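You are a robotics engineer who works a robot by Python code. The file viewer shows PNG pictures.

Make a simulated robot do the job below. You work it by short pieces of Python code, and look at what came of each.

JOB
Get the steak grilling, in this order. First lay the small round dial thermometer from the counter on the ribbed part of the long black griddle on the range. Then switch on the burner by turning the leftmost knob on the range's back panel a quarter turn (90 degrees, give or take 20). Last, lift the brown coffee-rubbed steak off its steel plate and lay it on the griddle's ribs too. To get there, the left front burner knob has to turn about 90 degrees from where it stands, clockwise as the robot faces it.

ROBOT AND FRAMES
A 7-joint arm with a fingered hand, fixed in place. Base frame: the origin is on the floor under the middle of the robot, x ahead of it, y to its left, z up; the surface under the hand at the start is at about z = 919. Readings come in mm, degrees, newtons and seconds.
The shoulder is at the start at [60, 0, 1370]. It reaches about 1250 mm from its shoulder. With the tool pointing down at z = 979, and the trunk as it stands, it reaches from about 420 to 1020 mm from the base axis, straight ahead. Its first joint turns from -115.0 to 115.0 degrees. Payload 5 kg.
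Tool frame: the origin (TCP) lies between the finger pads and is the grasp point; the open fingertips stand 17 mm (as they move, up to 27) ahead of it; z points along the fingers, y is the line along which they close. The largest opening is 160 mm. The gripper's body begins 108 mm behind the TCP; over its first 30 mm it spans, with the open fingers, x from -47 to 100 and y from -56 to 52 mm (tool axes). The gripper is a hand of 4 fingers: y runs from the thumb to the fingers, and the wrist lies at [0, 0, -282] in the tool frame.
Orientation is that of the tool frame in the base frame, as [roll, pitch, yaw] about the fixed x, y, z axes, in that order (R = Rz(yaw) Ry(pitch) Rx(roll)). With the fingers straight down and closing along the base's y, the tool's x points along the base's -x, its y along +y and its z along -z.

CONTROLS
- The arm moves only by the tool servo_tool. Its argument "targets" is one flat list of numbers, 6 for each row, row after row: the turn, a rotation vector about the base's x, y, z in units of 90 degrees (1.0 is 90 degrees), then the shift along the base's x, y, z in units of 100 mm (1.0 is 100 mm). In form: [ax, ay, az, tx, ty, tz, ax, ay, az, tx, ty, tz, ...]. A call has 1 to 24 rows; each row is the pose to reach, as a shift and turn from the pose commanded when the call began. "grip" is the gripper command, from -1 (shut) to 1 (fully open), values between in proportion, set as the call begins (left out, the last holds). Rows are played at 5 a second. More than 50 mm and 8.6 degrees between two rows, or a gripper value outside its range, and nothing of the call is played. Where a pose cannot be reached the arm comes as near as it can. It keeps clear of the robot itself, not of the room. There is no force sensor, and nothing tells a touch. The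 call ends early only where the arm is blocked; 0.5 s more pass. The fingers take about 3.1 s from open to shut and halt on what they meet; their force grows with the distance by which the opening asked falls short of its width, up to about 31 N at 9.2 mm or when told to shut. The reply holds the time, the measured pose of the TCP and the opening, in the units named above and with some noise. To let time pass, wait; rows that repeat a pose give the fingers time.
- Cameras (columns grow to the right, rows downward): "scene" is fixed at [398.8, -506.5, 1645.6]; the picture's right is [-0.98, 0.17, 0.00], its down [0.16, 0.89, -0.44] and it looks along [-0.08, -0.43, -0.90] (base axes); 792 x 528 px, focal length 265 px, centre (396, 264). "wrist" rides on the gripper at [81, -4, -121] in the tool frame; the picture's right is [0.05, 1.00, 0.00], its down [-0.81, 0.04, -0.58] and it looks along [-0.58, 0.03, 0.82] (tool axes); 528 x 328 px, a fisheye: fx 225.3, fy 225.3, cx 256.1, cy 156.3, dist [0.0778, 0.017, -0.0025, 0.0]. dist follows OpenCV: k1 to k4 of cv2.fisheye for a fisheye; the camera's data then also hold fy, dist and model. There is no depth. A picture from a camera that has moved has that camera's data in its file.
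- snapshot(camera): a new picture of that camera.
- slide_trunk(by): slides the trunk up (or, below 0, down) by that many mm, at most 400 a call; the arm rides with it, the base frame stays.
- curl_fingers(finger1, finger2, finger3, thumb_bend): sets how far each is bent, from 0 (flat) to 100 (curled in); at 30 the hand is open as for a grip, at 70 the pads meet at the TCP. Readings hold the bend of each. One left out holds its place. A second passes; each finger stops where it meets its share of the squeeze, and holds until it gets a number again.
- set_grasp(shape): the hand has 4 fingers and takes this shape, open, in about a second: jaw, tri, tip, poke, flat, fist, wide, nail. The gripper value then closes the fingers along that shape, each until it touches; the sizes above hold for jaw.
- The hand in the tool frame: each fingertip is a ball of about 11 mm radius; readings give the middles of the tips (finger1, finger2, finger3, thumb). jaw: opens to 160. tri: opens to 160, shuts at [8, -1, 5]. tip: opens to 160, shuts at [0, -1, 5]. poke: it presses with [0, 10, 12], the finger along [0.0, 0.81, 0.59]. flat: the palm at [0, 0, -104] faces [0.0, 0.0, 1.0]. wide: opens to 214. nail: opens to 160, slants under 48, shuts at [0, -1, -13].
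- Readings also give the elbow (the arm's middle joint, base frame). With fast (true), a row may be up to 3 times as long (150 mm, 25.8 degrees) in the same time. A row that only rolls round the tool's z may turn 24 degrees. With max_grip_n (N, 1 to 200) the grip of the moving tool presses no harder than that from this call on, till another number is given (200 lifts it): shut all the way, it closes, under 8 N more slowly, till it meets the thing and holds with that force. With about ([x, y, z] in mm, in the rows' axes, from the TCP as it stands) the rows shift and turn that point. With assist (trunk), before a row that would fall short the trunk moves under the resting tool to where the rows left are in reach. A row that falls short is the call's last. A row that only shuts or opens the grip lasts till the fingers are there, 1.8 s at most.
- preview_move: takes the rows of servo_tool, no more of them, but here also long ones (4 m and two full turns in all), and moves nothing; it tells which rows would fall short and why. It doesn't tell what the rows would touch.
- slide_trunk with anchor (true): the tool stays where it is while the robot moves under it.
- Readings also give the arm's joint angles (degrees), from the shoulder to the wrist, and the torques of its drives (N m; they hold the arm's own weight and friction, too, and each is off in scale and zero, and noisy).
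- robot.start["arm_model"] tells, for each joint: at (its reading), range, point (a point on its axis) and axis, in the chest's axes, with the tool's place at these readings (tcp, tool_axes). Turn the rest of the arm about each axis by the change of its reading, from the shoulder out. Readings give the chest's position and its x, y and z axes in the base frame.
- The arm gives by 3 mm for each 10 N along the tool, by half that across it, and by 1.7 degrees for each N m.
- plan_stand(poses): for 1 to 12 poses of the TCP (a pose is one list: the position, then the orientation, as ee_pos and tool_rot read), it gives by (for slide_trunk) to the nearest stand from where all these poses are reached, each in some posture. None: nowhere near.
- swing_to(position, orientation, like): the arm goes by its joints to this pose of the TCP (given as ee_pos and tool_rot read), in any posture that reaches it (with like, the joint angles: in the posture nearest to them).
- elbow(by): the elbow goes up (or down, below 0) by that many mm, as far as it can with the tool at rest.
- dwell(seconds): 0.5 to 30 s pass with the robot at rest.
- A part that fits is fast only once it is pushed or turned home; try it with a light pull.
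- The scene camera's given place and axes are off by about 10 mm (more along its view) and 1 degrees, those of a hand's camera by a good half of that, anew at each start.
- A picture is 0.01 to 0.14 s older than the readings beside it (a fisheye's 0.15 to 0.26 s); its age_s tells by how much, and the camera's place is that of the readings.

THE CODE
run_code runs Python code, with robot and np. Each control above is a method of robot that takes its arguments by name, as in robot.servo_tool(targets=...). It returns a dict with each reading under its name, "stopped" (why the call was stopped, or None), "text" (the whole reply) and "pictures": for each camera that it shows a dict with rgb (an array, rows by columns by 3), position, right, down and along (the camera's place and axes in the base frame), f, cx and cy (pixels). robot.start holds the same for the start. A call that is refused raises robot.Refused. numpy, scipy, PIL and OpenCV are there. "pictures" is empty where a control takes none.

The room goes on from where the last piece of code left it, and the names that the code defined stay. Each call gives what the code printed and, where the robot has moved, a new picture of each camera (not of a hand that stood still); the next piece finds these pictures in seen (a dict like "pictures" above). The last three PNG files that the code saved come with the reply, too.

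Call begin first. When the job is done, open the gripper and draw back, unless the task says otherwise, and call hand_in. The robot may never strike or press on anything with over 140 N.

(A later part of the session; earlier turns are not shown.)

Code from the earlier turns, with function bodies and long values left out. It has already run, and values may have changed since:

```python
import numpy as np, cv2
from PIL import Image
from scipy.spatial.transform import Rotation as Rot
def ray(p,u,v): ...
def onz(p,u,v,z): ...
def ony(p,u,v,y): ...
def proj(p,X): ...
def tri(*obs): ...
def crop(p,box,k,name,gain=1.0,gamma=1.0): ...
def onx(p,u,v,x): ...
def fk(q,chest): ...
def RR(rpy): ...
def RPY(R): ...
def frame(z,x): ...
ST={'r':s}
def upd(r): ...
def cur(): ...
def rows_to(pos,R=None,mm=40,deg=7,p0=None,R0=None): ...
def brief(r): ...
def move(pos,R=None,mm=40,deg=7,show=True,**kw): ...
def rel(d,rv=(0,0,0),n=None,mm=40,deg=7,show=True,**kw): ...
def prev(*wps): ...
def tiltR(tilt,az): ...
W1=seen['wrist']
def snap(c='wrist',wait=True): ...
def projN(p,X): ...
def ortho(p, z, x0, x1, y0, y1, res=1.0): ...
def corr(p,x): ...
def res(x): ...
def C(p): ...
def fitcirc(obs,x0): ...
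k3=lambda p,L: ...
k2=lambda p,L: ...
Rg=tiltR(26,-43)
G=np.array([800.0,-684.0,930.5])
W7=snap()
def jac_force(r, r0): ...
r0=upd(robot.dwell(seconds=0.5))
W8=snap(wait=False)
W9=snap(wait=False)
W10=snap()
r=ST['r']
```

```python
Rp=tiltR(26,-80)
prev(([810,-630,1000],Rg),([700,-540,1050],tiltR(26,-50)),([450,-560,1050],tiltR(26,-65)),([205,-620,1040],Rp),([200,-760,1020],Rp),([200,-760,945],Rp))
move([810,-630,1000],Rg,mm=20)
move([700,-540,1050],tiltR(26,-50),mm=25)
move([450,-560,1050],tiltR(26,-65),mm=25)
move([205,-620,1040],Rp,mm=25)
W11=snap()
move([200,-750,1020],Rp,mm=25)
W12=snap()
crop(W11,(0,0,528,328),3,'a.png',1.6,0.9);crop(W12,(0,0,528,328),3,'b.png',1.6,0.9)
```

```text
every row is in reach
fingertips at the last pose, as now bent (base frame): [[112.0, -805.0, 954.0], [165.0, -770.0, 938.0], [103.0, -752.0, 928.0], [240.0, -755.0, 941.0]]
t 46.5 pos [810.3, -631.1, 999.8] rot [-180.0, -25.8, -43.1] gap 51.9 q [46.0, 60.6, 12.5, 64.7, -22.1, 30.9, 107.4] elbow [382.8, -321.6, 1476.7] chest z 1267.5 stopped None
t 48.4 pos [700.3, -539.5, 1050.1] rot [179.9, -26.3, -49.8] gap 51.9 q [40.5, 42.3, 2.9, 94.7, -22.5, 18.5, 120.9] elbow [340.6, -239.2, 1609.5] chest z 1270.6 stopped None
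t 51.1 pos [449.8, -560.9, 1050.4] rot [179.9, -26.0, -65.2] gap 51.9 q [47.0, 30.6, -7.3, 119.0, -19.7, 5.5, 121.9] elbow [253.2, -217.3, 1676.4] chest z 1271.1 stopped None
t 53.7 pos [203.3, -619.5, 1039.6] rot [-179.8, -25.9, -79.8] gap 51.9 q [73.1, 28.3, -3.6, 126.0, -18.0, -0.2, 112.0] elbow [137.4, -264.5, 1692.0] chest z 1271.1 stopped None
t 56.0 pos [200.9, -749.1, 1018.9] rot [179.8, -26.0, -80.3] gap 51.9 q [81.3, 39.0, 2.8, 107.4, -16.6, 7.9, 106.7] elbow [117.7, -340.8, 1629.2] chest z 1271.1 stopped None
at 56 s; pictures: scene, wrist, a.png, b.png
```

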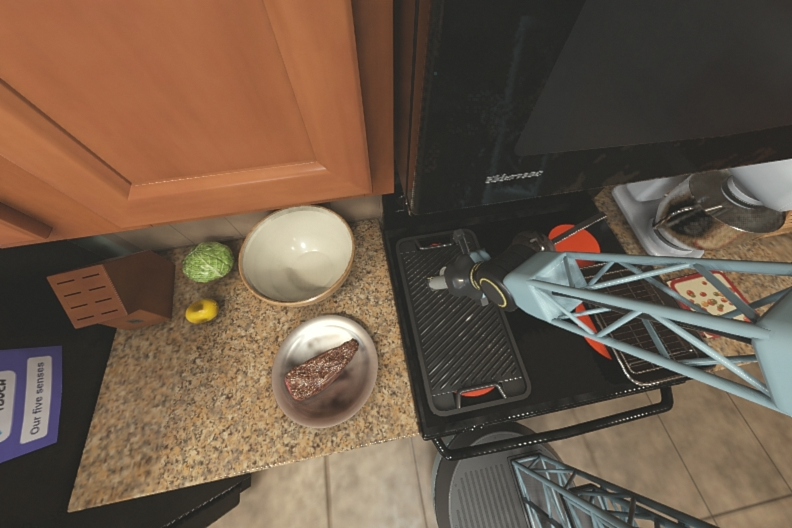

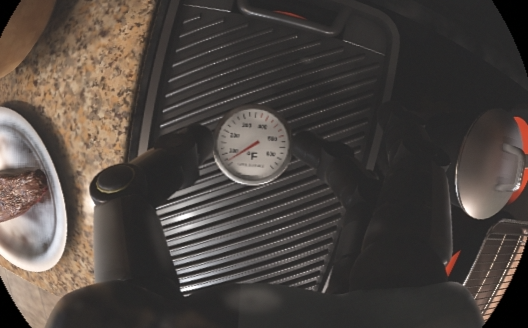

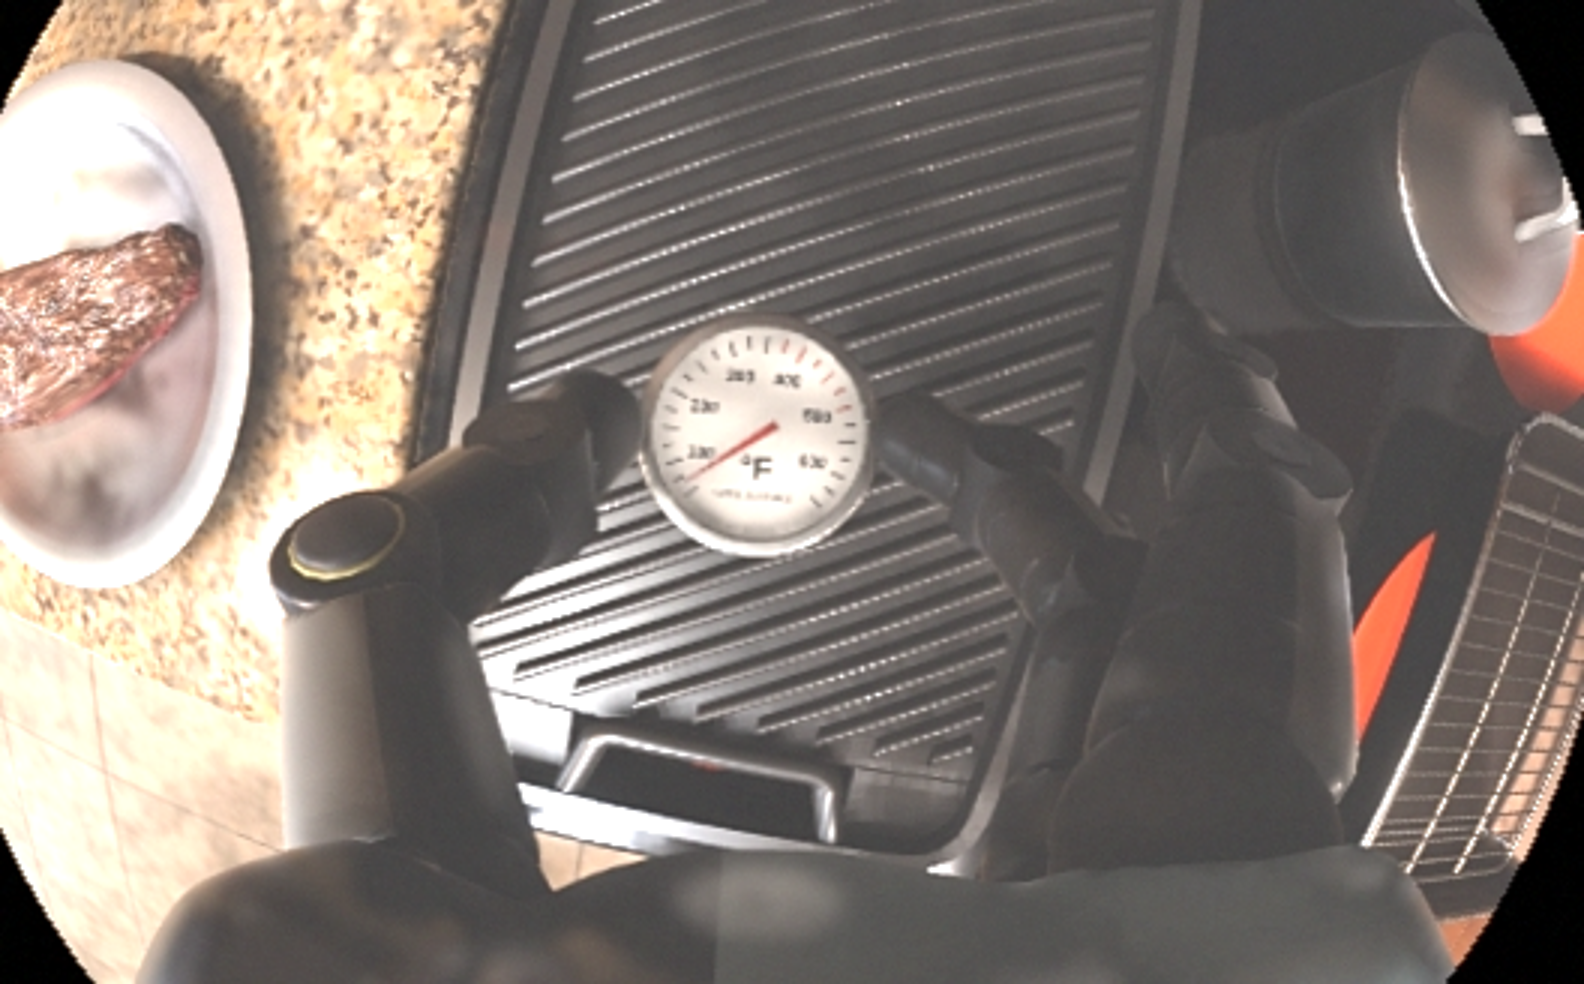

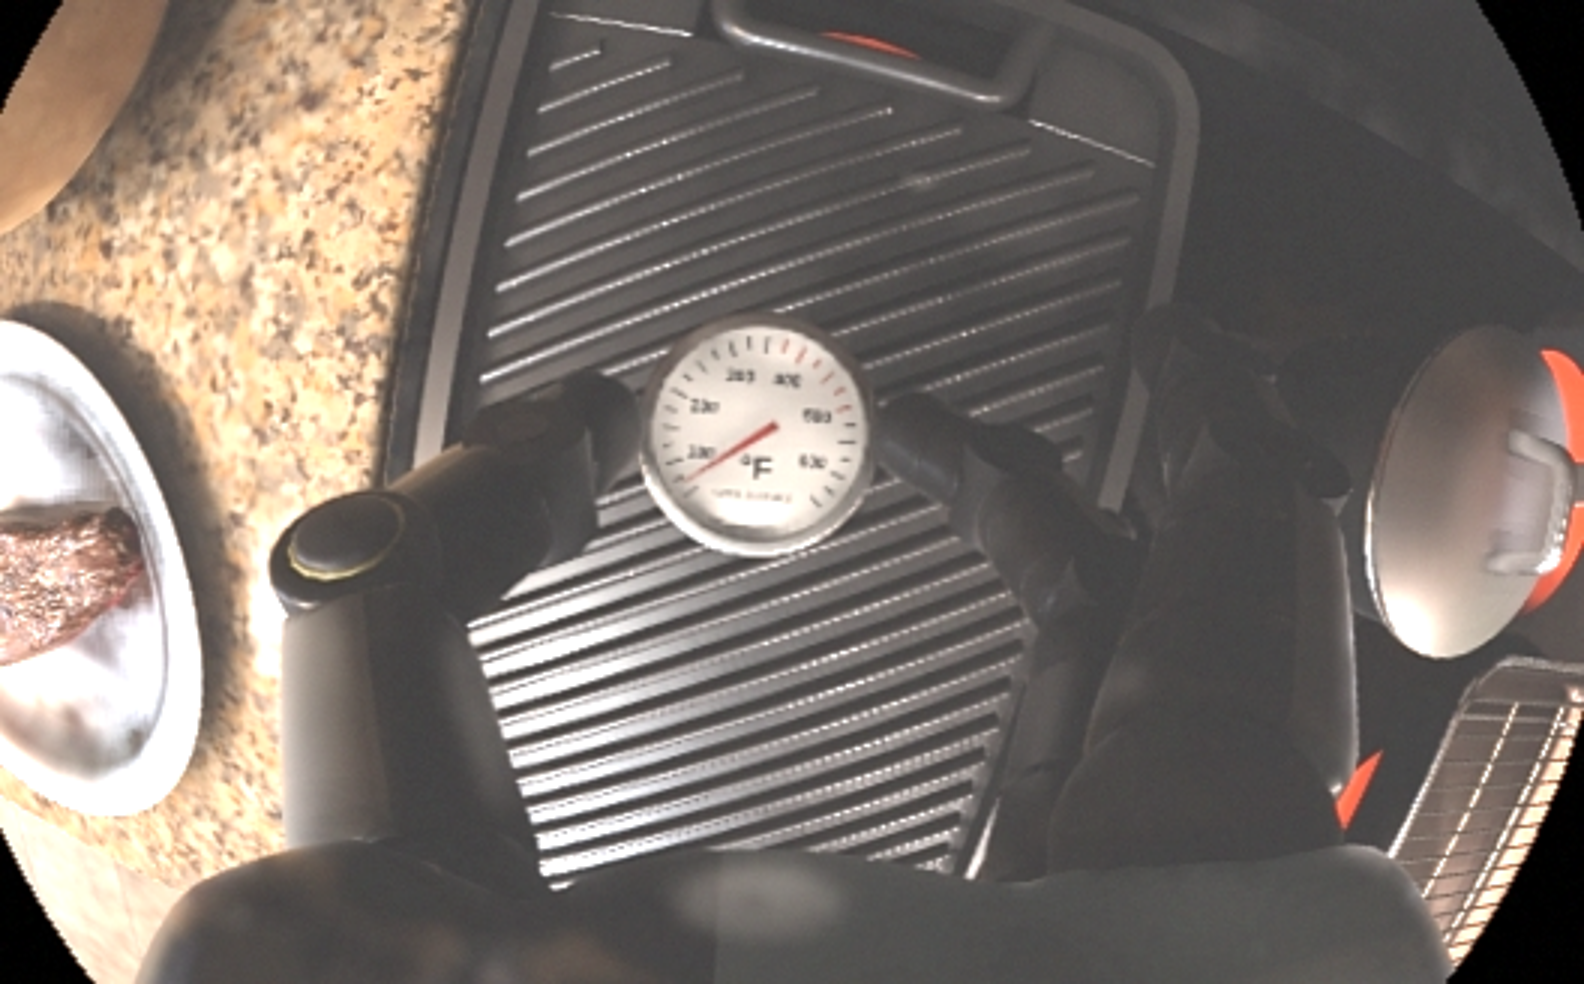

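```python
def grid(im,x1,y0,res,step=50):
    im=np.ascontiguousarray(im);h,w=im.shape[:2]
    for x in range(int(np.floor(x1/step)*step),int(x1-w*res),-step):
        u=int((x1-x)/res);cv2.line(im,(u,0),(u,8),(0,255,0),1);cv2.putText(im,str(x),(u-15,22),0,0.4,(0,255,0),1)
        for y in range(int(np.ceil(y0/step)*step),int(y0+h*res),step):
            v=int((y-y0)/res);cv2.circle(im,(u,v),1,(0,255,0),-1)
    for y in range(int(np.ceil(y0/step)*step),int(y0+h*res),step):
        v=int((y-y0)/res);cv2.putText(im,str(y),(2,v+4),0,0.4,(0,255,0),1)
    return im
def br(im,g=1.8): return np.clip((im.astype(float)-15)*g,0,255).astype(np.uint8)
ims=[grid(br(ortho(C(p),932,30,370,-970,-410,0.65)[0]),370,-970,0.65) for p in(W1,W11,W12)]
Image.fromarray(np.hstack(ims)).save('a.png')
# rib height by photo-consistency
for z in range(920,946,2):
    a=cv2.cvtColor(ortho(C(W11),z,95,295,-800,-700,0.5)[0],cv2.COLOR_RGB2GRAY).astype(float)
    b=cv2.cvtColor(ortho(C(W1),z,95,295,-800,-700,0.5)[0],cv2.COLOR_RGB2GRAY).astype(float)
    a-=cv2.GaussianBlur(a,(0,0),12);b-=cv2.GaussianBlur(b,(0,0),12)
    print(z,round(np.corrcoef(a.ravel(),b.ravel())[0,1],2),end='; ')
```

```text
920 -0.24; 922 -0.24; 924 -0.23; 926 -0.22; 928 -0.21; 930 -0.18; 932 -0.15; 934 -0.11; 936 -0.06; 938 -0.01; 940 0.05; 942 0.12; 944 0.18;
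at 56 s; pictures: a.png
```

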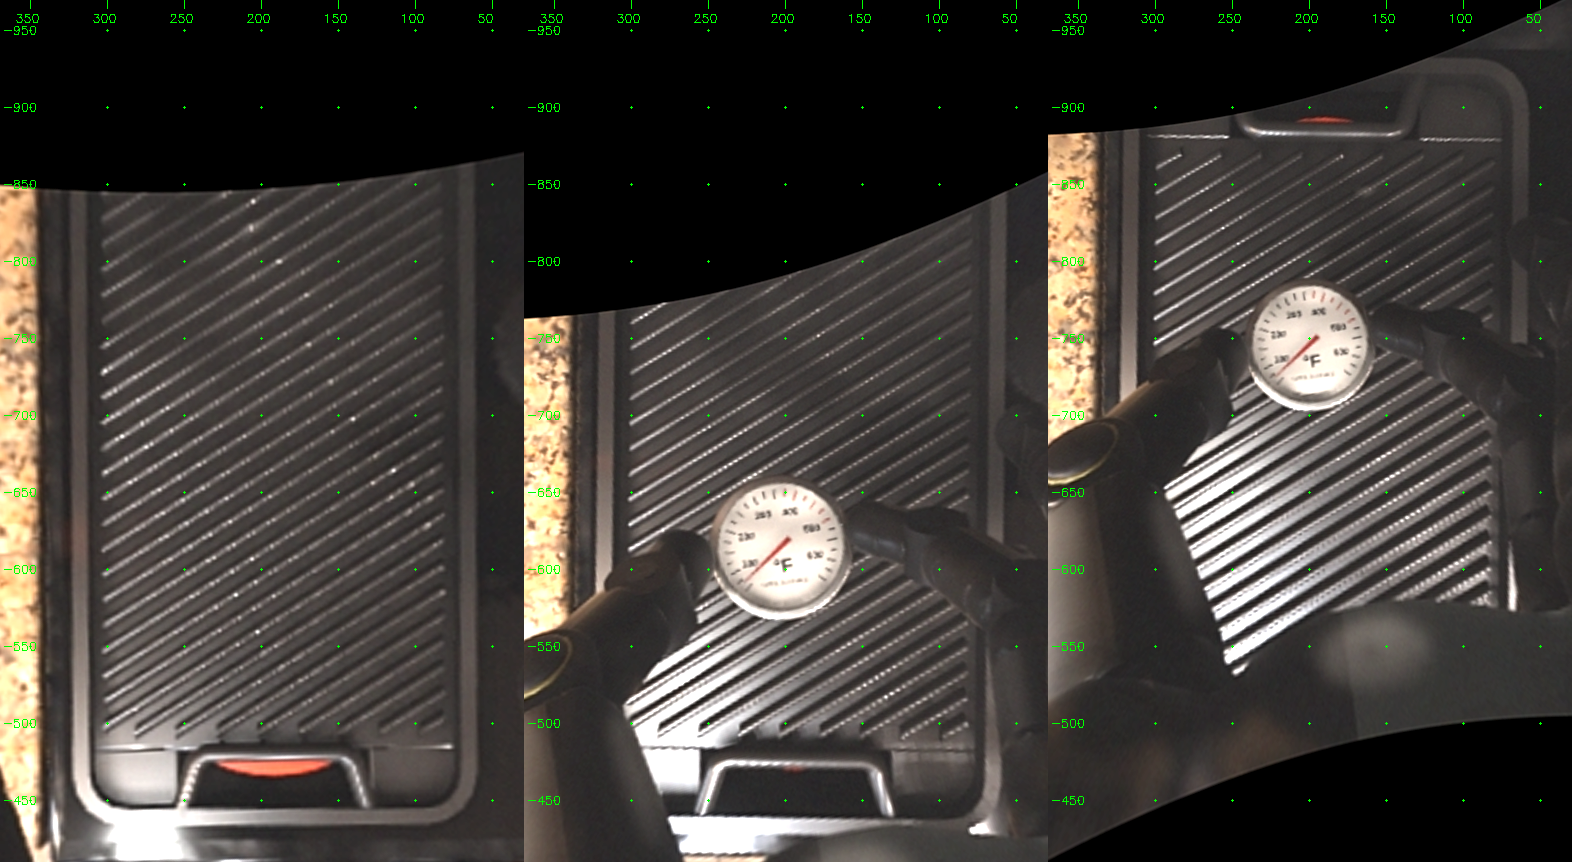

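```python
out=np.array([np.cos(np.radians(-80)),np.sin(np.radians(-80)),0])
for sg in(1,-1):
    Rr=Rot.from_rotvec(out*sg*4.5,degrees=True).as_matrix()@tiltR(23.5,-80)
    hs=[(Rr@np.array(t))[2] for t in ST['r']['fingertips']]
    print(sg,hs)
    if hs[2]>hs[3]-3: Rpl=Rr
move([200,-770,968],Rpl,mm=15)
r0=upd(robot.dwell(seconds=0.7));print(r0['ee_pos'],r0['joint torques'])
for i in range(14):
    rel([0,0,-2],show=False);r=upd(robot.dwell(seconds=0.5));f=jac_force(r,r0)
    print(r['ee_pos'],r['finger_gap'],r['fingertips'][2],f)
    if f[2]>2.0: break
W13=snap(wait=False);crop(W13,(100,50,460,260),4,'a.png',1.6)
```

```text
1 [np.float64(0.5920077382372437), np.float64(-8.206441264495753), np.float64(-22.37745866047215), np.float64(-0.7332417495783898)]
-1 [np.float64(15.436468649945501), np.float64(-2.541694552945349), np.float64(-7.64284048278287), np.float64(-7.009969407805984)]
t 57.7 pos [201.4, -770.2, 968.6] rot [175.4, -23.2, -78.0] gap 51.9 q [76.3, 45.3, -2.1, 101.9, -19.8, 10.3, 110.3] elbow [150.1, -376.2, 1591.3] chest z 1271.5 stopped None
[201.3, -770.1, 968.9] [0.37, -43.67, -0.56, -11.83, -0.13, -0.76, 0.0]
[200.8, -769.0, 966.8] 51.9 [-30.4, 93.9, 3.2] [-0.6  0.3  0.2]
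[201.9, -771.6, 965.4] 51.9 [-30.4, 93.9, 3.2] [-0.2 -0.6 -0.5]
[201.5, -770.3, 963.1] 51.9 [-30.4, 93.9, 3.2] [-0.4  0.4  0.6]
[200.7, -770.0, 961.1] 51.9 [-30.4, 93.9, 3.2] [ 0.  -1.4 -1.5]
[200.2, -770.8, 959.9] 51.9 [-30.4, 93.9, 3.2] [ 0.  -1.1 -1.1]
[200.8, -768.8, 956.6] 51.9 [-30.4, 93.9, 3.2] [-0.2 -0.5 -0.6]
[201.1, -769.0, 956.1] 52.3 [-30.4, 93.9, 3.2] [-0.4 -0.4  2.4]
at 65 s; pictures: scene, wrist, a.png
```

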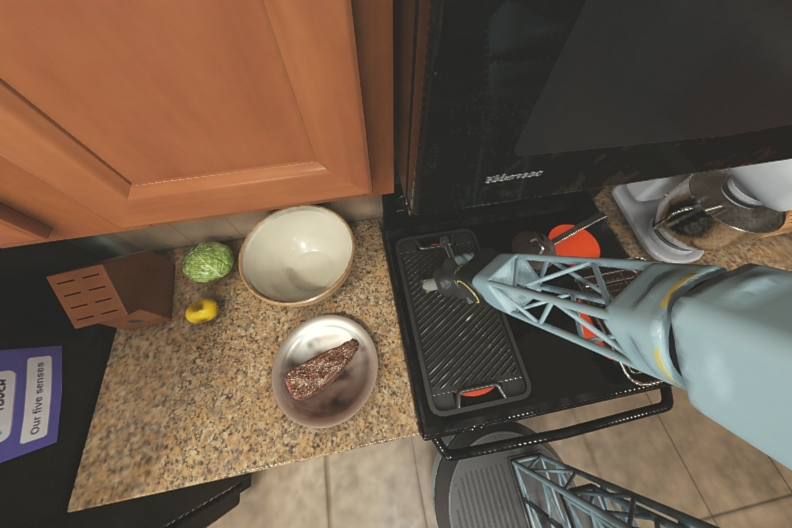

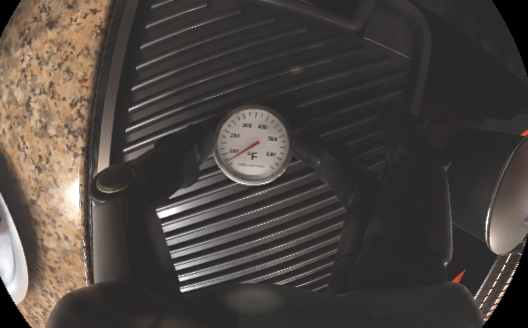

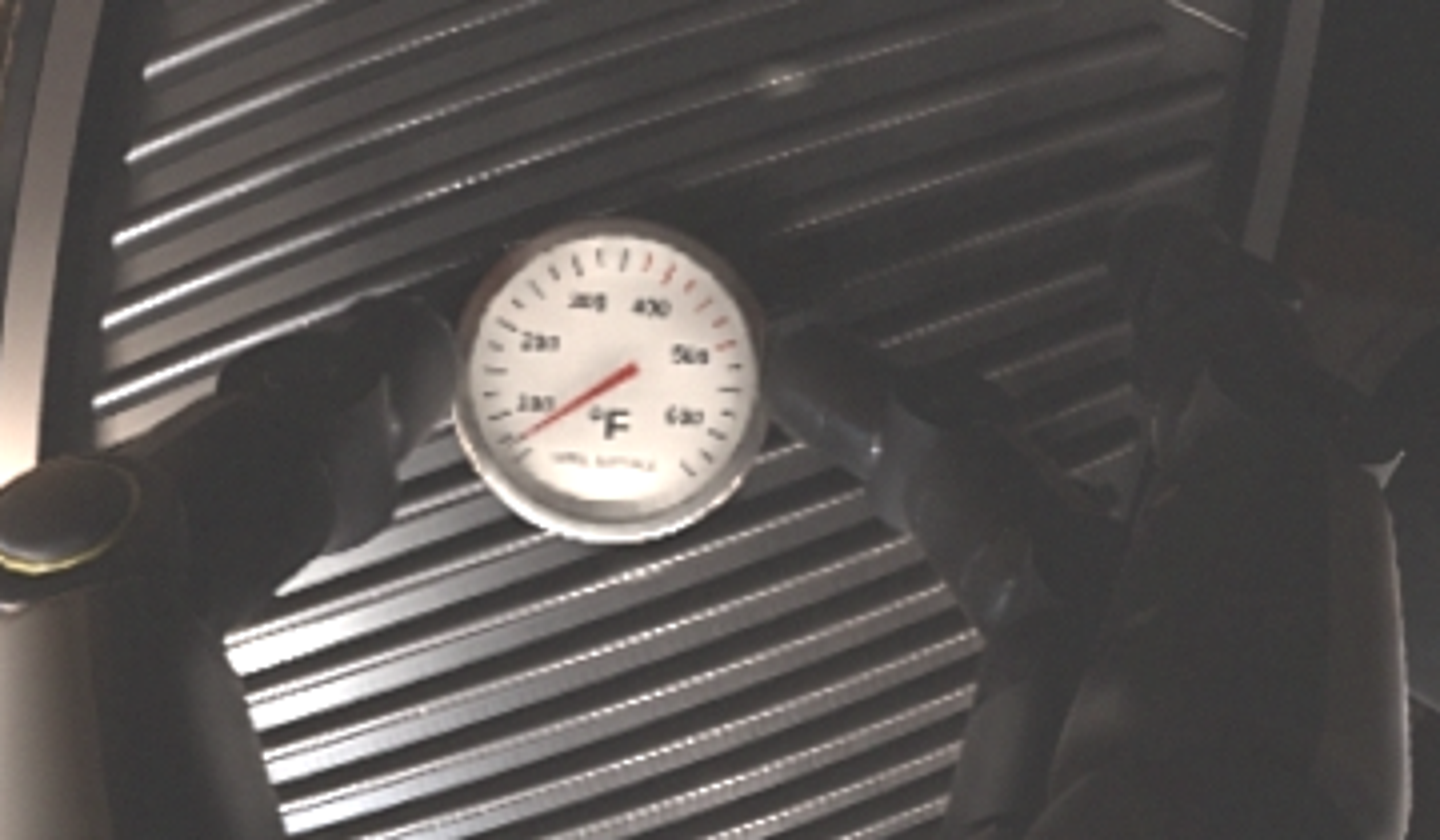

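```python
r=rel([0,0,0.5],n=5,grip=-0.12)
r=upd(robot.dwell(seconds=0.7));print(r['finger_gap'],r['fingertips'],jac_force(r,r0))
r=rel([0,0,30],n=5)
r=rel([0,40,50],n=4)
W14=snap();crop(W14,(0,0,528,328),3,'a.png',1.6)
```

```text
t 67.6 pos [200.0, -769.8, 956.7] rot [175.1, -23.3, -78.0] gap 71.2 q [75.9, 46.5, -2.8, 101.8, -19.6, 9.1, 110.3] elbow [153.5, -382.4, 1584.5] chest z 1271.4 stopped None
71.2 [[29.5, 124.6, -14.3], [-0.1, 45.8, 5.9], [-30.0, 124.6, -15.5], [0.0, -49.3, 4.2]] [-0.3  0.1  0.7]
t 69.8 pos [200.4, -770.5, 984.2] rot [175.2, -23.2, -78.0] gap 71.2 q [76.4, 43.9, -1.9, 102.1, -18.9, 11.4, 109.2] elbow [149.7, -366.1, 1602.7] chest z 1271.4 stopped None
t 71.0 pos [201.2, -730.4, 1034.4] rot [175.2, -23.4, -77.9] gap 71.2 q [75.1, 36.6, -2.6, 108.3, -17.7, 12.3, 108.7] elbow [144.6, -320.6, 1644.7] chest z 1271.4 stopped None
at 71 s; pictures: scene, wrist, a.png
```

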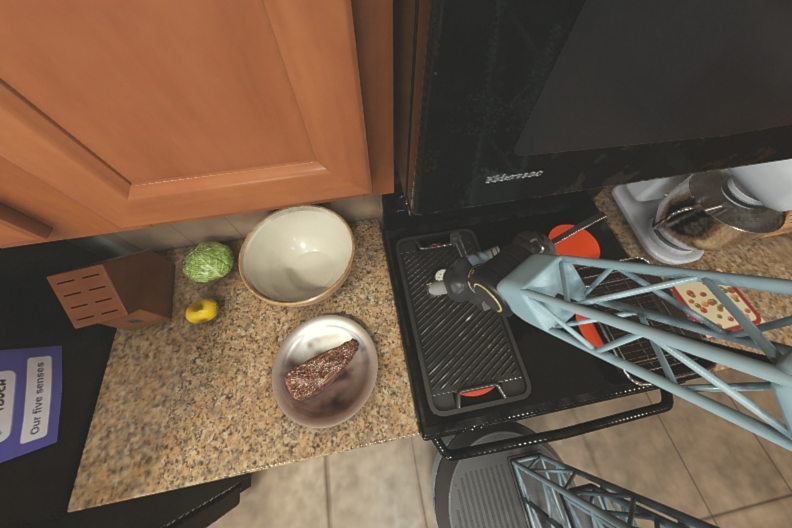

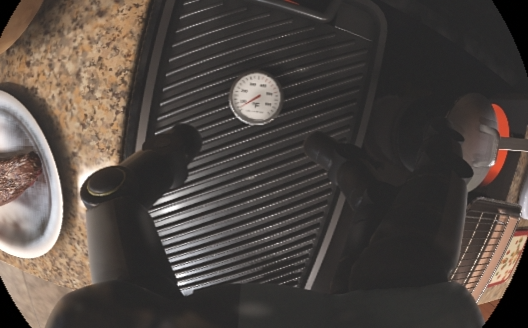

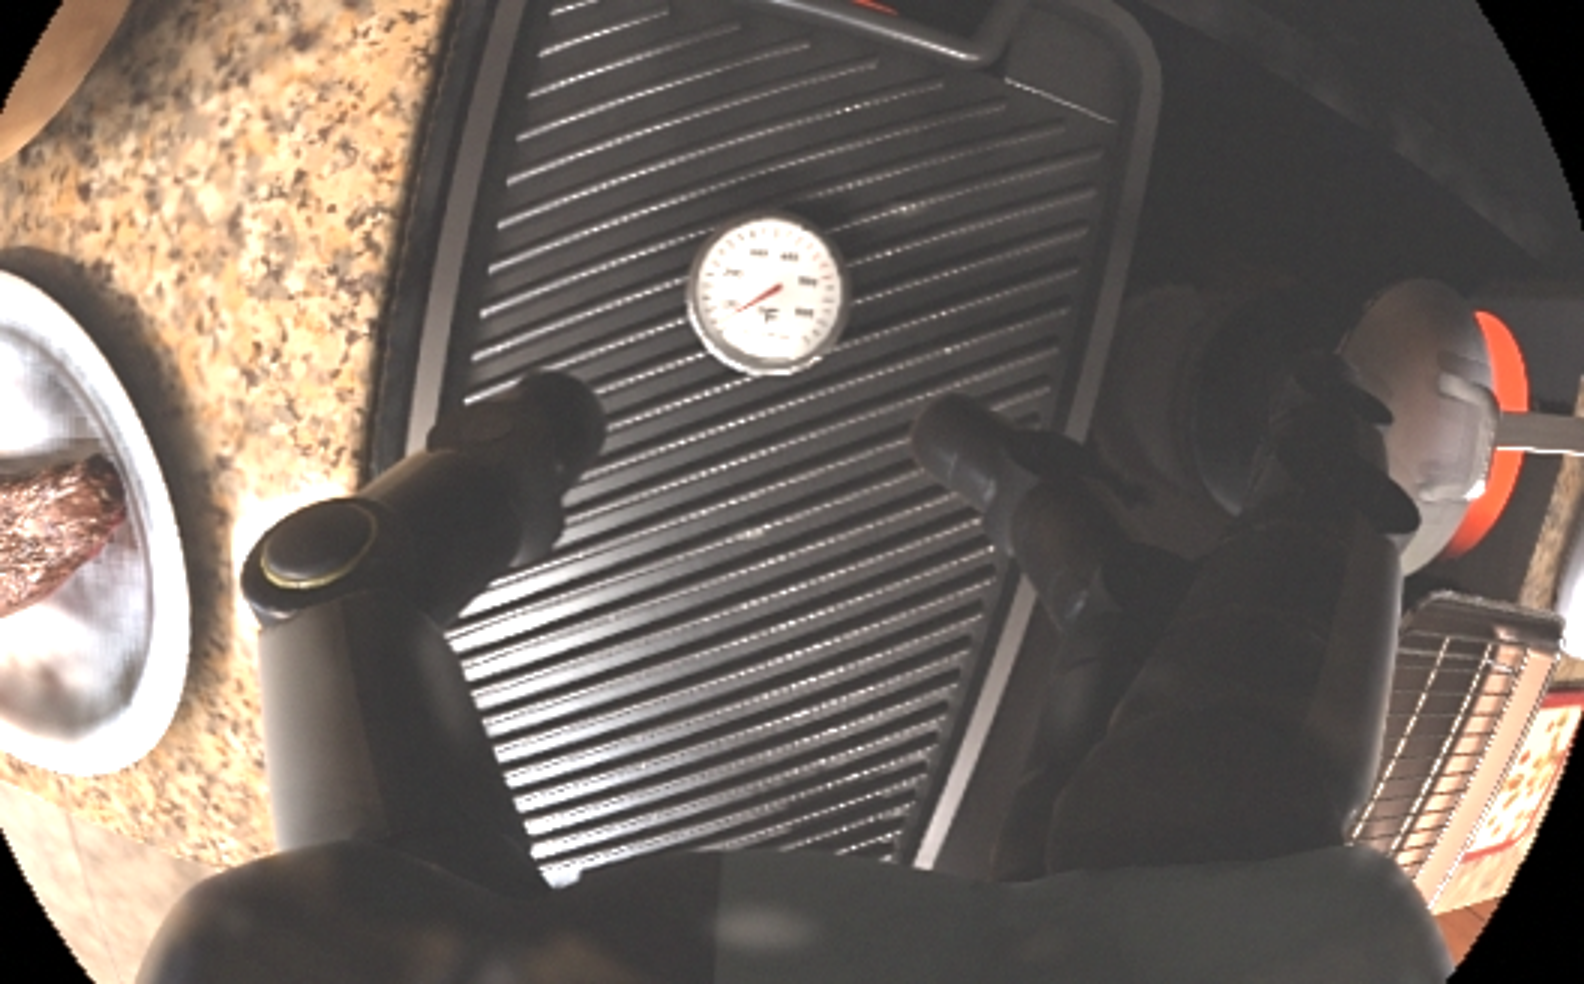

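```python
print(onz(C(W14),768/3-.33,290/3-.33,947))
Rk=tiltR(85,-90)
prev(([230,-720,1080],tiltR(50,-88)),([270,-780,1090],Rk),([303,-940,1108],Rk))
move([230,-720,1080],tiltR(50,-88))
move([250,-780,1090],Rk)
K1=snap();crop(K1,(0,0,528,328),3,'a.png',2.0,0.9)
```

```text
[ 200.7 -773.3  947. ]
every row is in reach
fingertips at the last pose, as now bent (base frame): [[178.0, -927.0, 1140.0], [257.0, -945.0, 1109.0], [178.0, -922.0, 1081.0], [352.0, -943.0, 1109.0]]
t 72.9 pos [227.5, -720.2, 1081.6] rot [-179.9, -49.8, -87.8] gap 71.2 q [47.5, 36.3, -29.7, 123.8, 0.8, -23.8, 112.2] elbow [265.0, -256.8, 1651.6] chest z 1271.6 stopped None
t 74.6 pos [251.9, -779.9, 1090.7] rot [-177.1, -84.9, -93.1] gap 71.2 q [39.9, 57.0, -33.9, 119.8, 26.6, -64.4, 111.6] elbow [380.8, -298.4, 1511.8] chest z 1271.5 stopped None
at 75 s; pictures: scene, wrist, a.png
```

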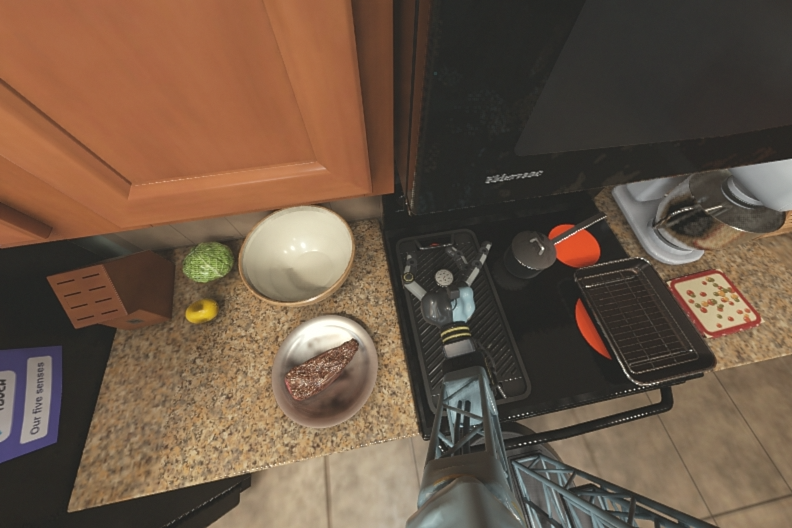

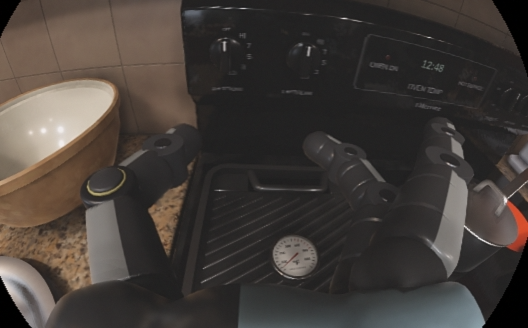

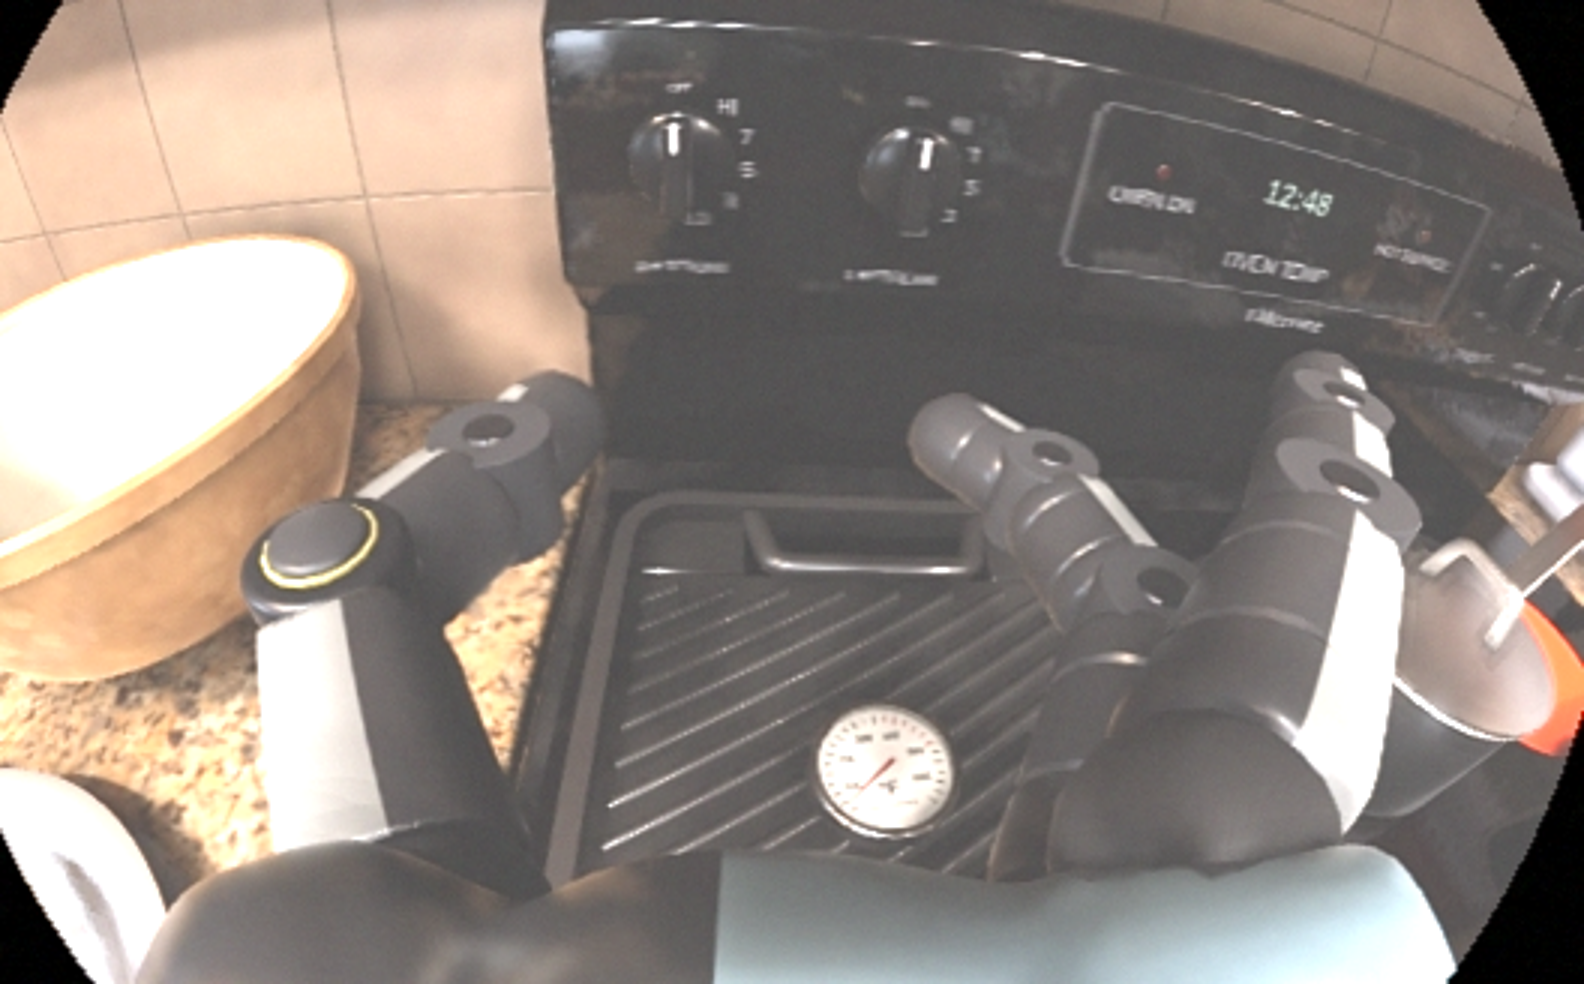

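```python
def rollz(R,a): return R@Rot.from_euler('z',a,degrees=True).as_matrix()
move([290,-860,1130],Rk)
K2=snap()
move([290,-860,1140],rollz(Rk,-90),deg=8)
K3=snap()
crop(K2,(130,20,400,200),5,'a.png',2.2,0.9);crop(K3,(130,20,400,200),5,'b.png',2.2,0.9)
crop(K1,(170,0,350,110),8,'c.png',2.2,0.9)
```

```text
t 76.3 pos [288.9, -860.3, 1131.2] rot [177.9, -85.0, -87.6] gap 71.2 q [40.9, 56.1, -35.5, 108.3, 26.4, -53.4, 106.8] elbow [372.4, -302.4, 1518.5] chest z 1269.5 stopped None
t 79.7 pos [290.8, -858.9, 1138.4] rot [95.2, 0.0, -0.1] gap 71.2 q [21.9, 76.6, -65.8, 108.6, 19.7, -40.7, 53.8] elbow [502.7, -221.6, 1369.7] chest z 1270.0 stopped None
at 80 s; pictures: scene, wrist, a.png, b.png, c.png
```

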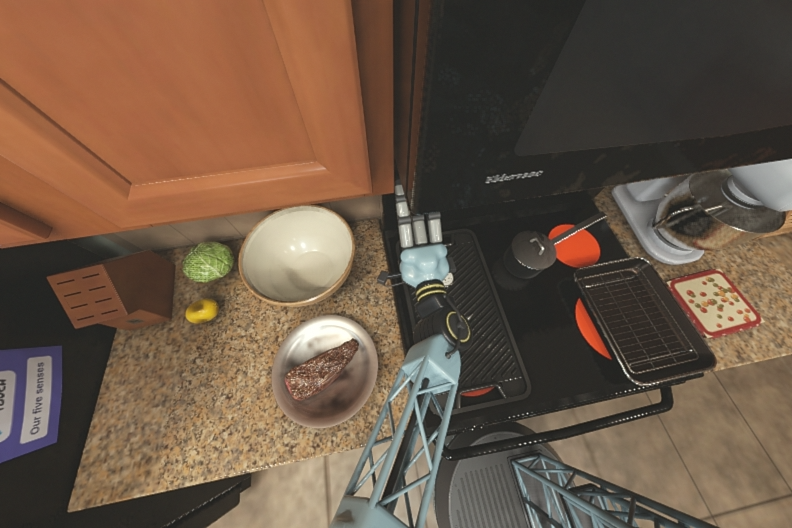

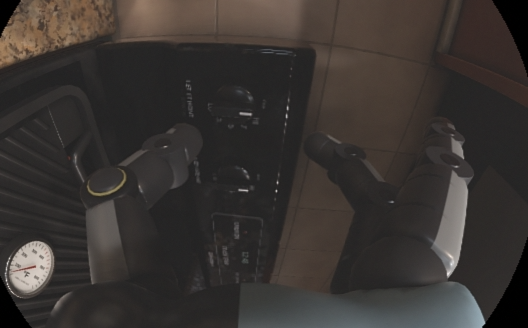

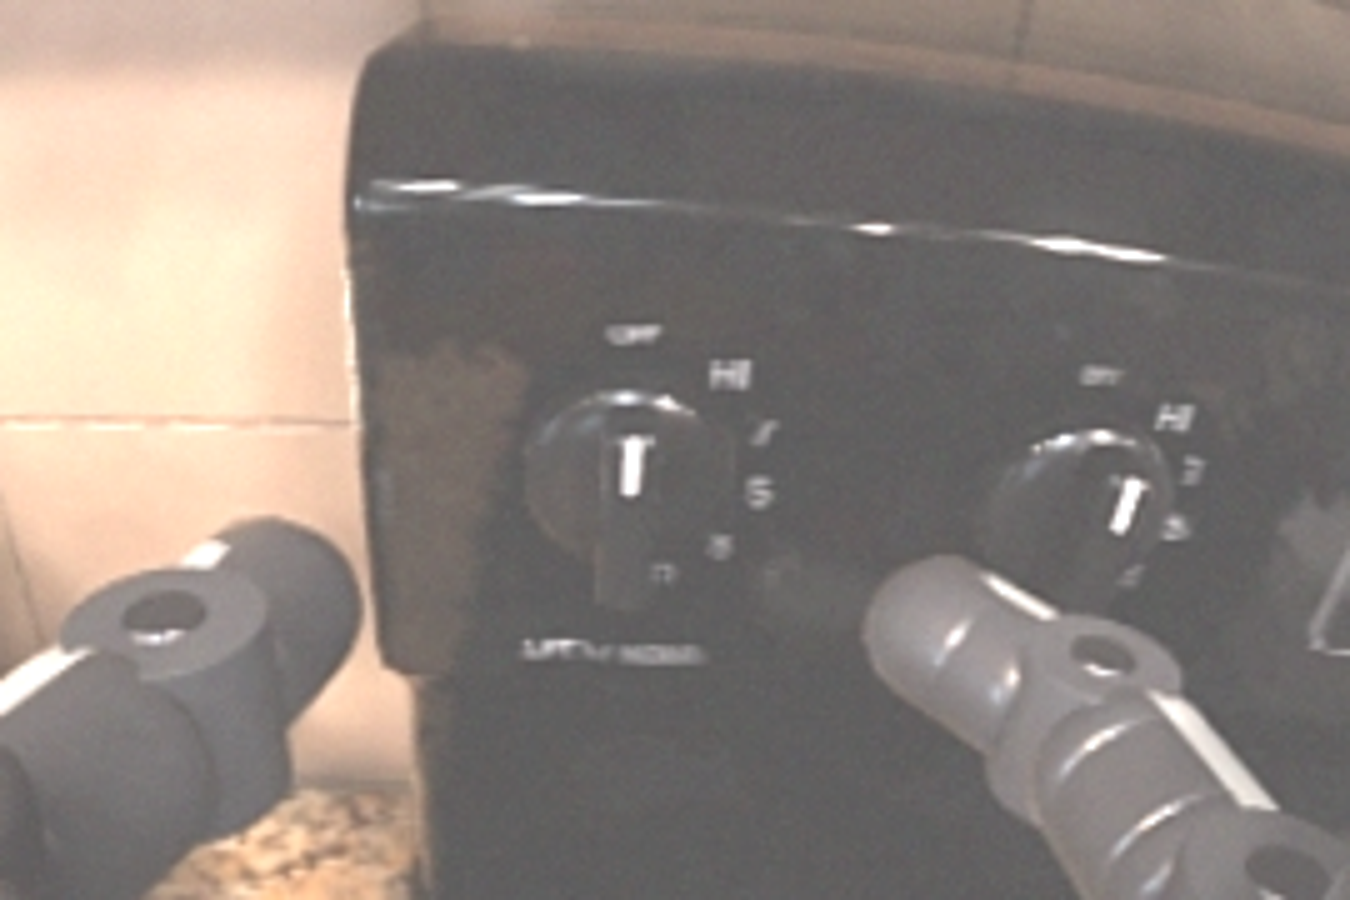

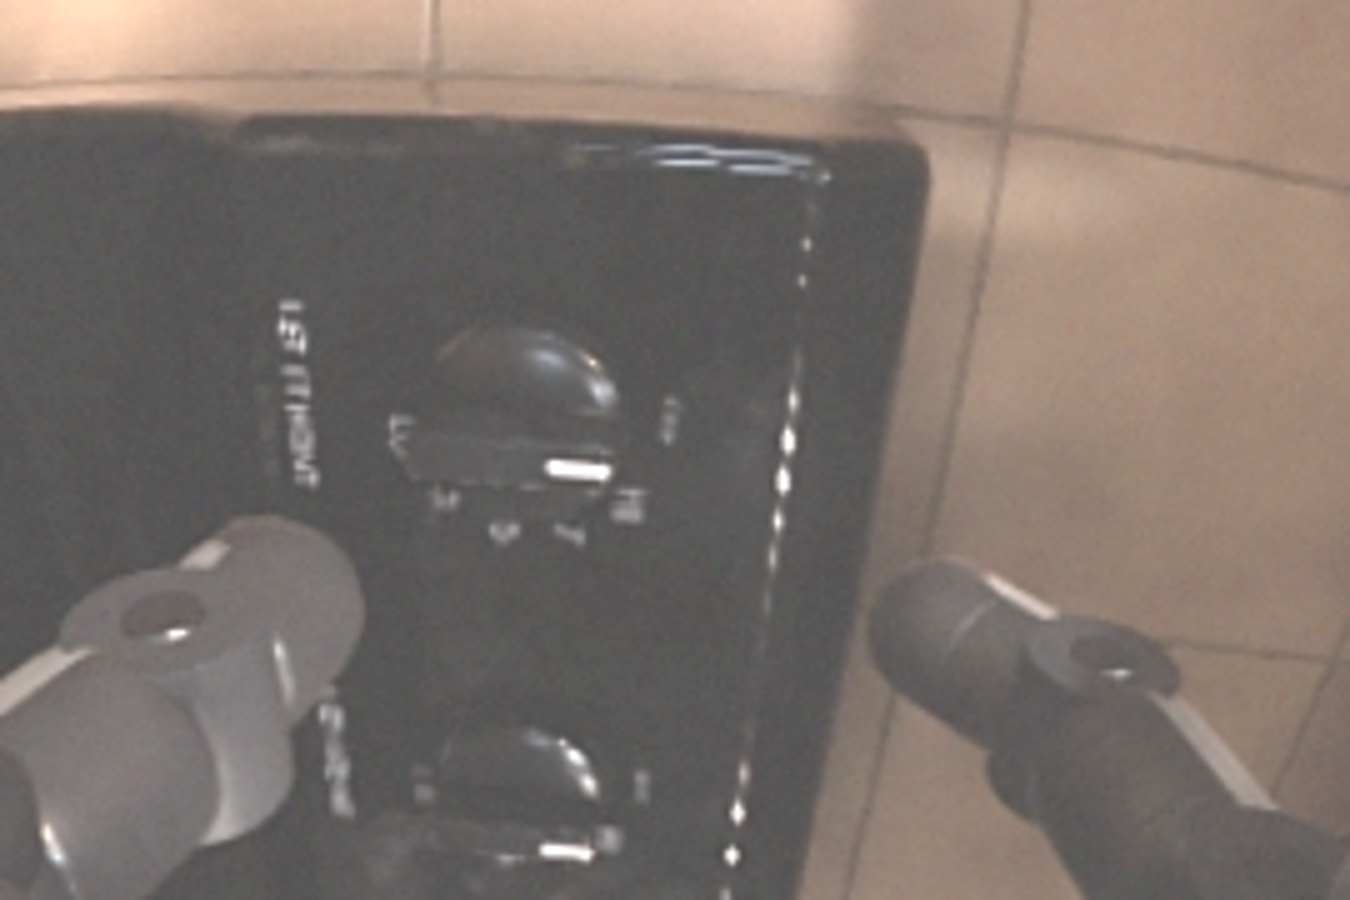

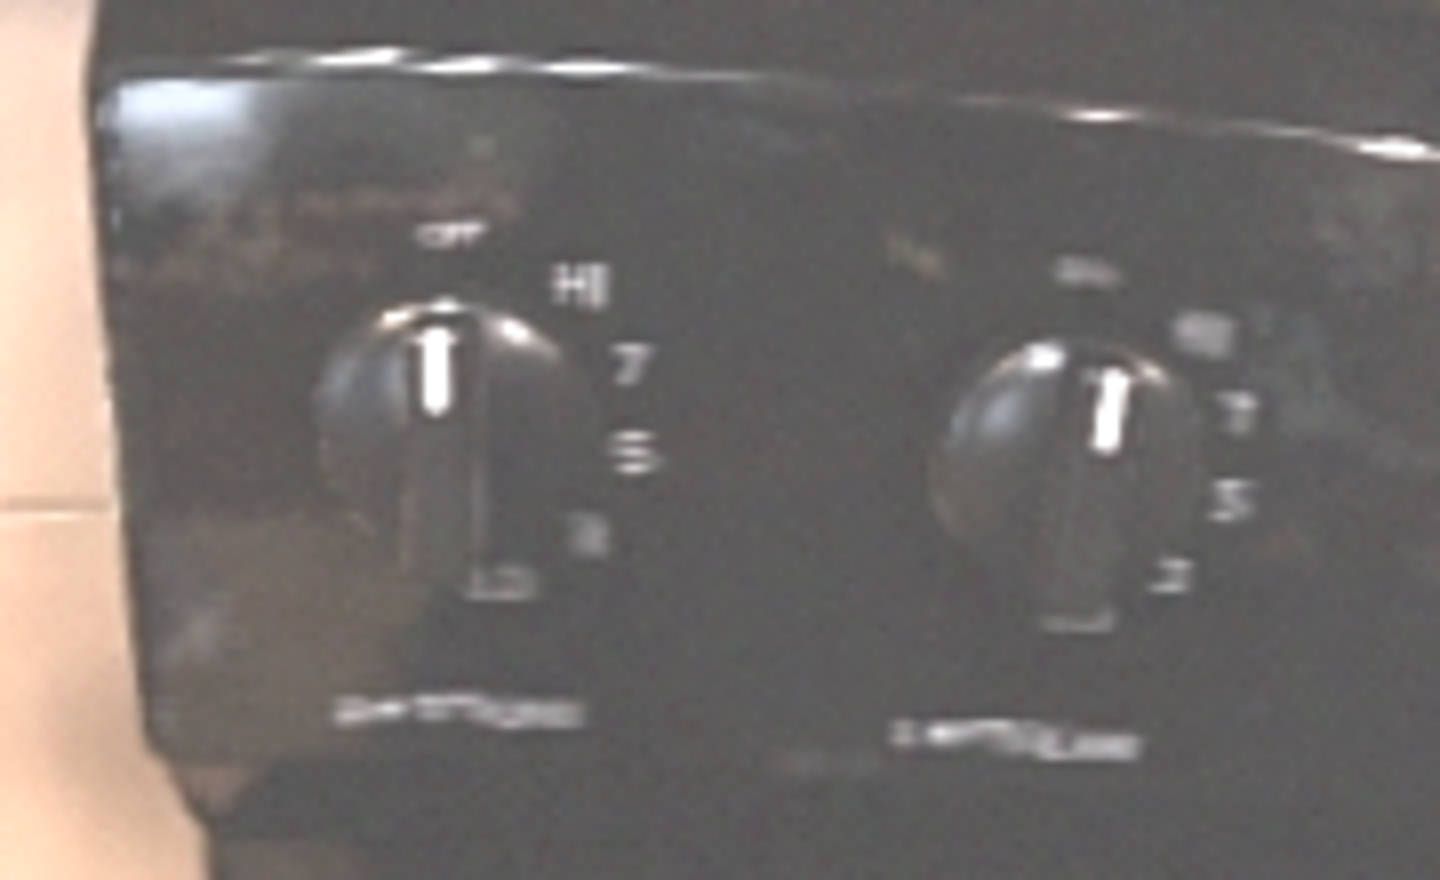

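```python
prev(([290,-860,1130],rollz(Rk,-135)),([290,-860,1120],rollz(Rk,-180)))
move([290,-860,1125],rollz(Rk,-179),deg=8)
K4=snap()
crop(K4,(130,20,400,200),5,'a.png',2.2,0.9);crop(K4,(0,0,528,328),3,'b.png',2.2,0.9)
```

```text
every row is in reach
fingertips at the last pose, as now bent (base frame): [[414.0, -842.0, 1092.0], [336.0, -866.0, 1119.0], [415.0, -848.0, 1151.0], [241.0, -864.0, 1119.0]]
t 83.1 pos [291.0, -860.7, 1125.3] rot [168.8, 84.6, 79.2] gap 71.2 q [15.9, 106.3, -89.1, 108.1, 0.4, -35.0, 16.1] elbow [509.5, -175.1, 1131.5] chest z 1271.0 stopped None
at 84 s; pictures: scene, wrist, a.png, b.png
```

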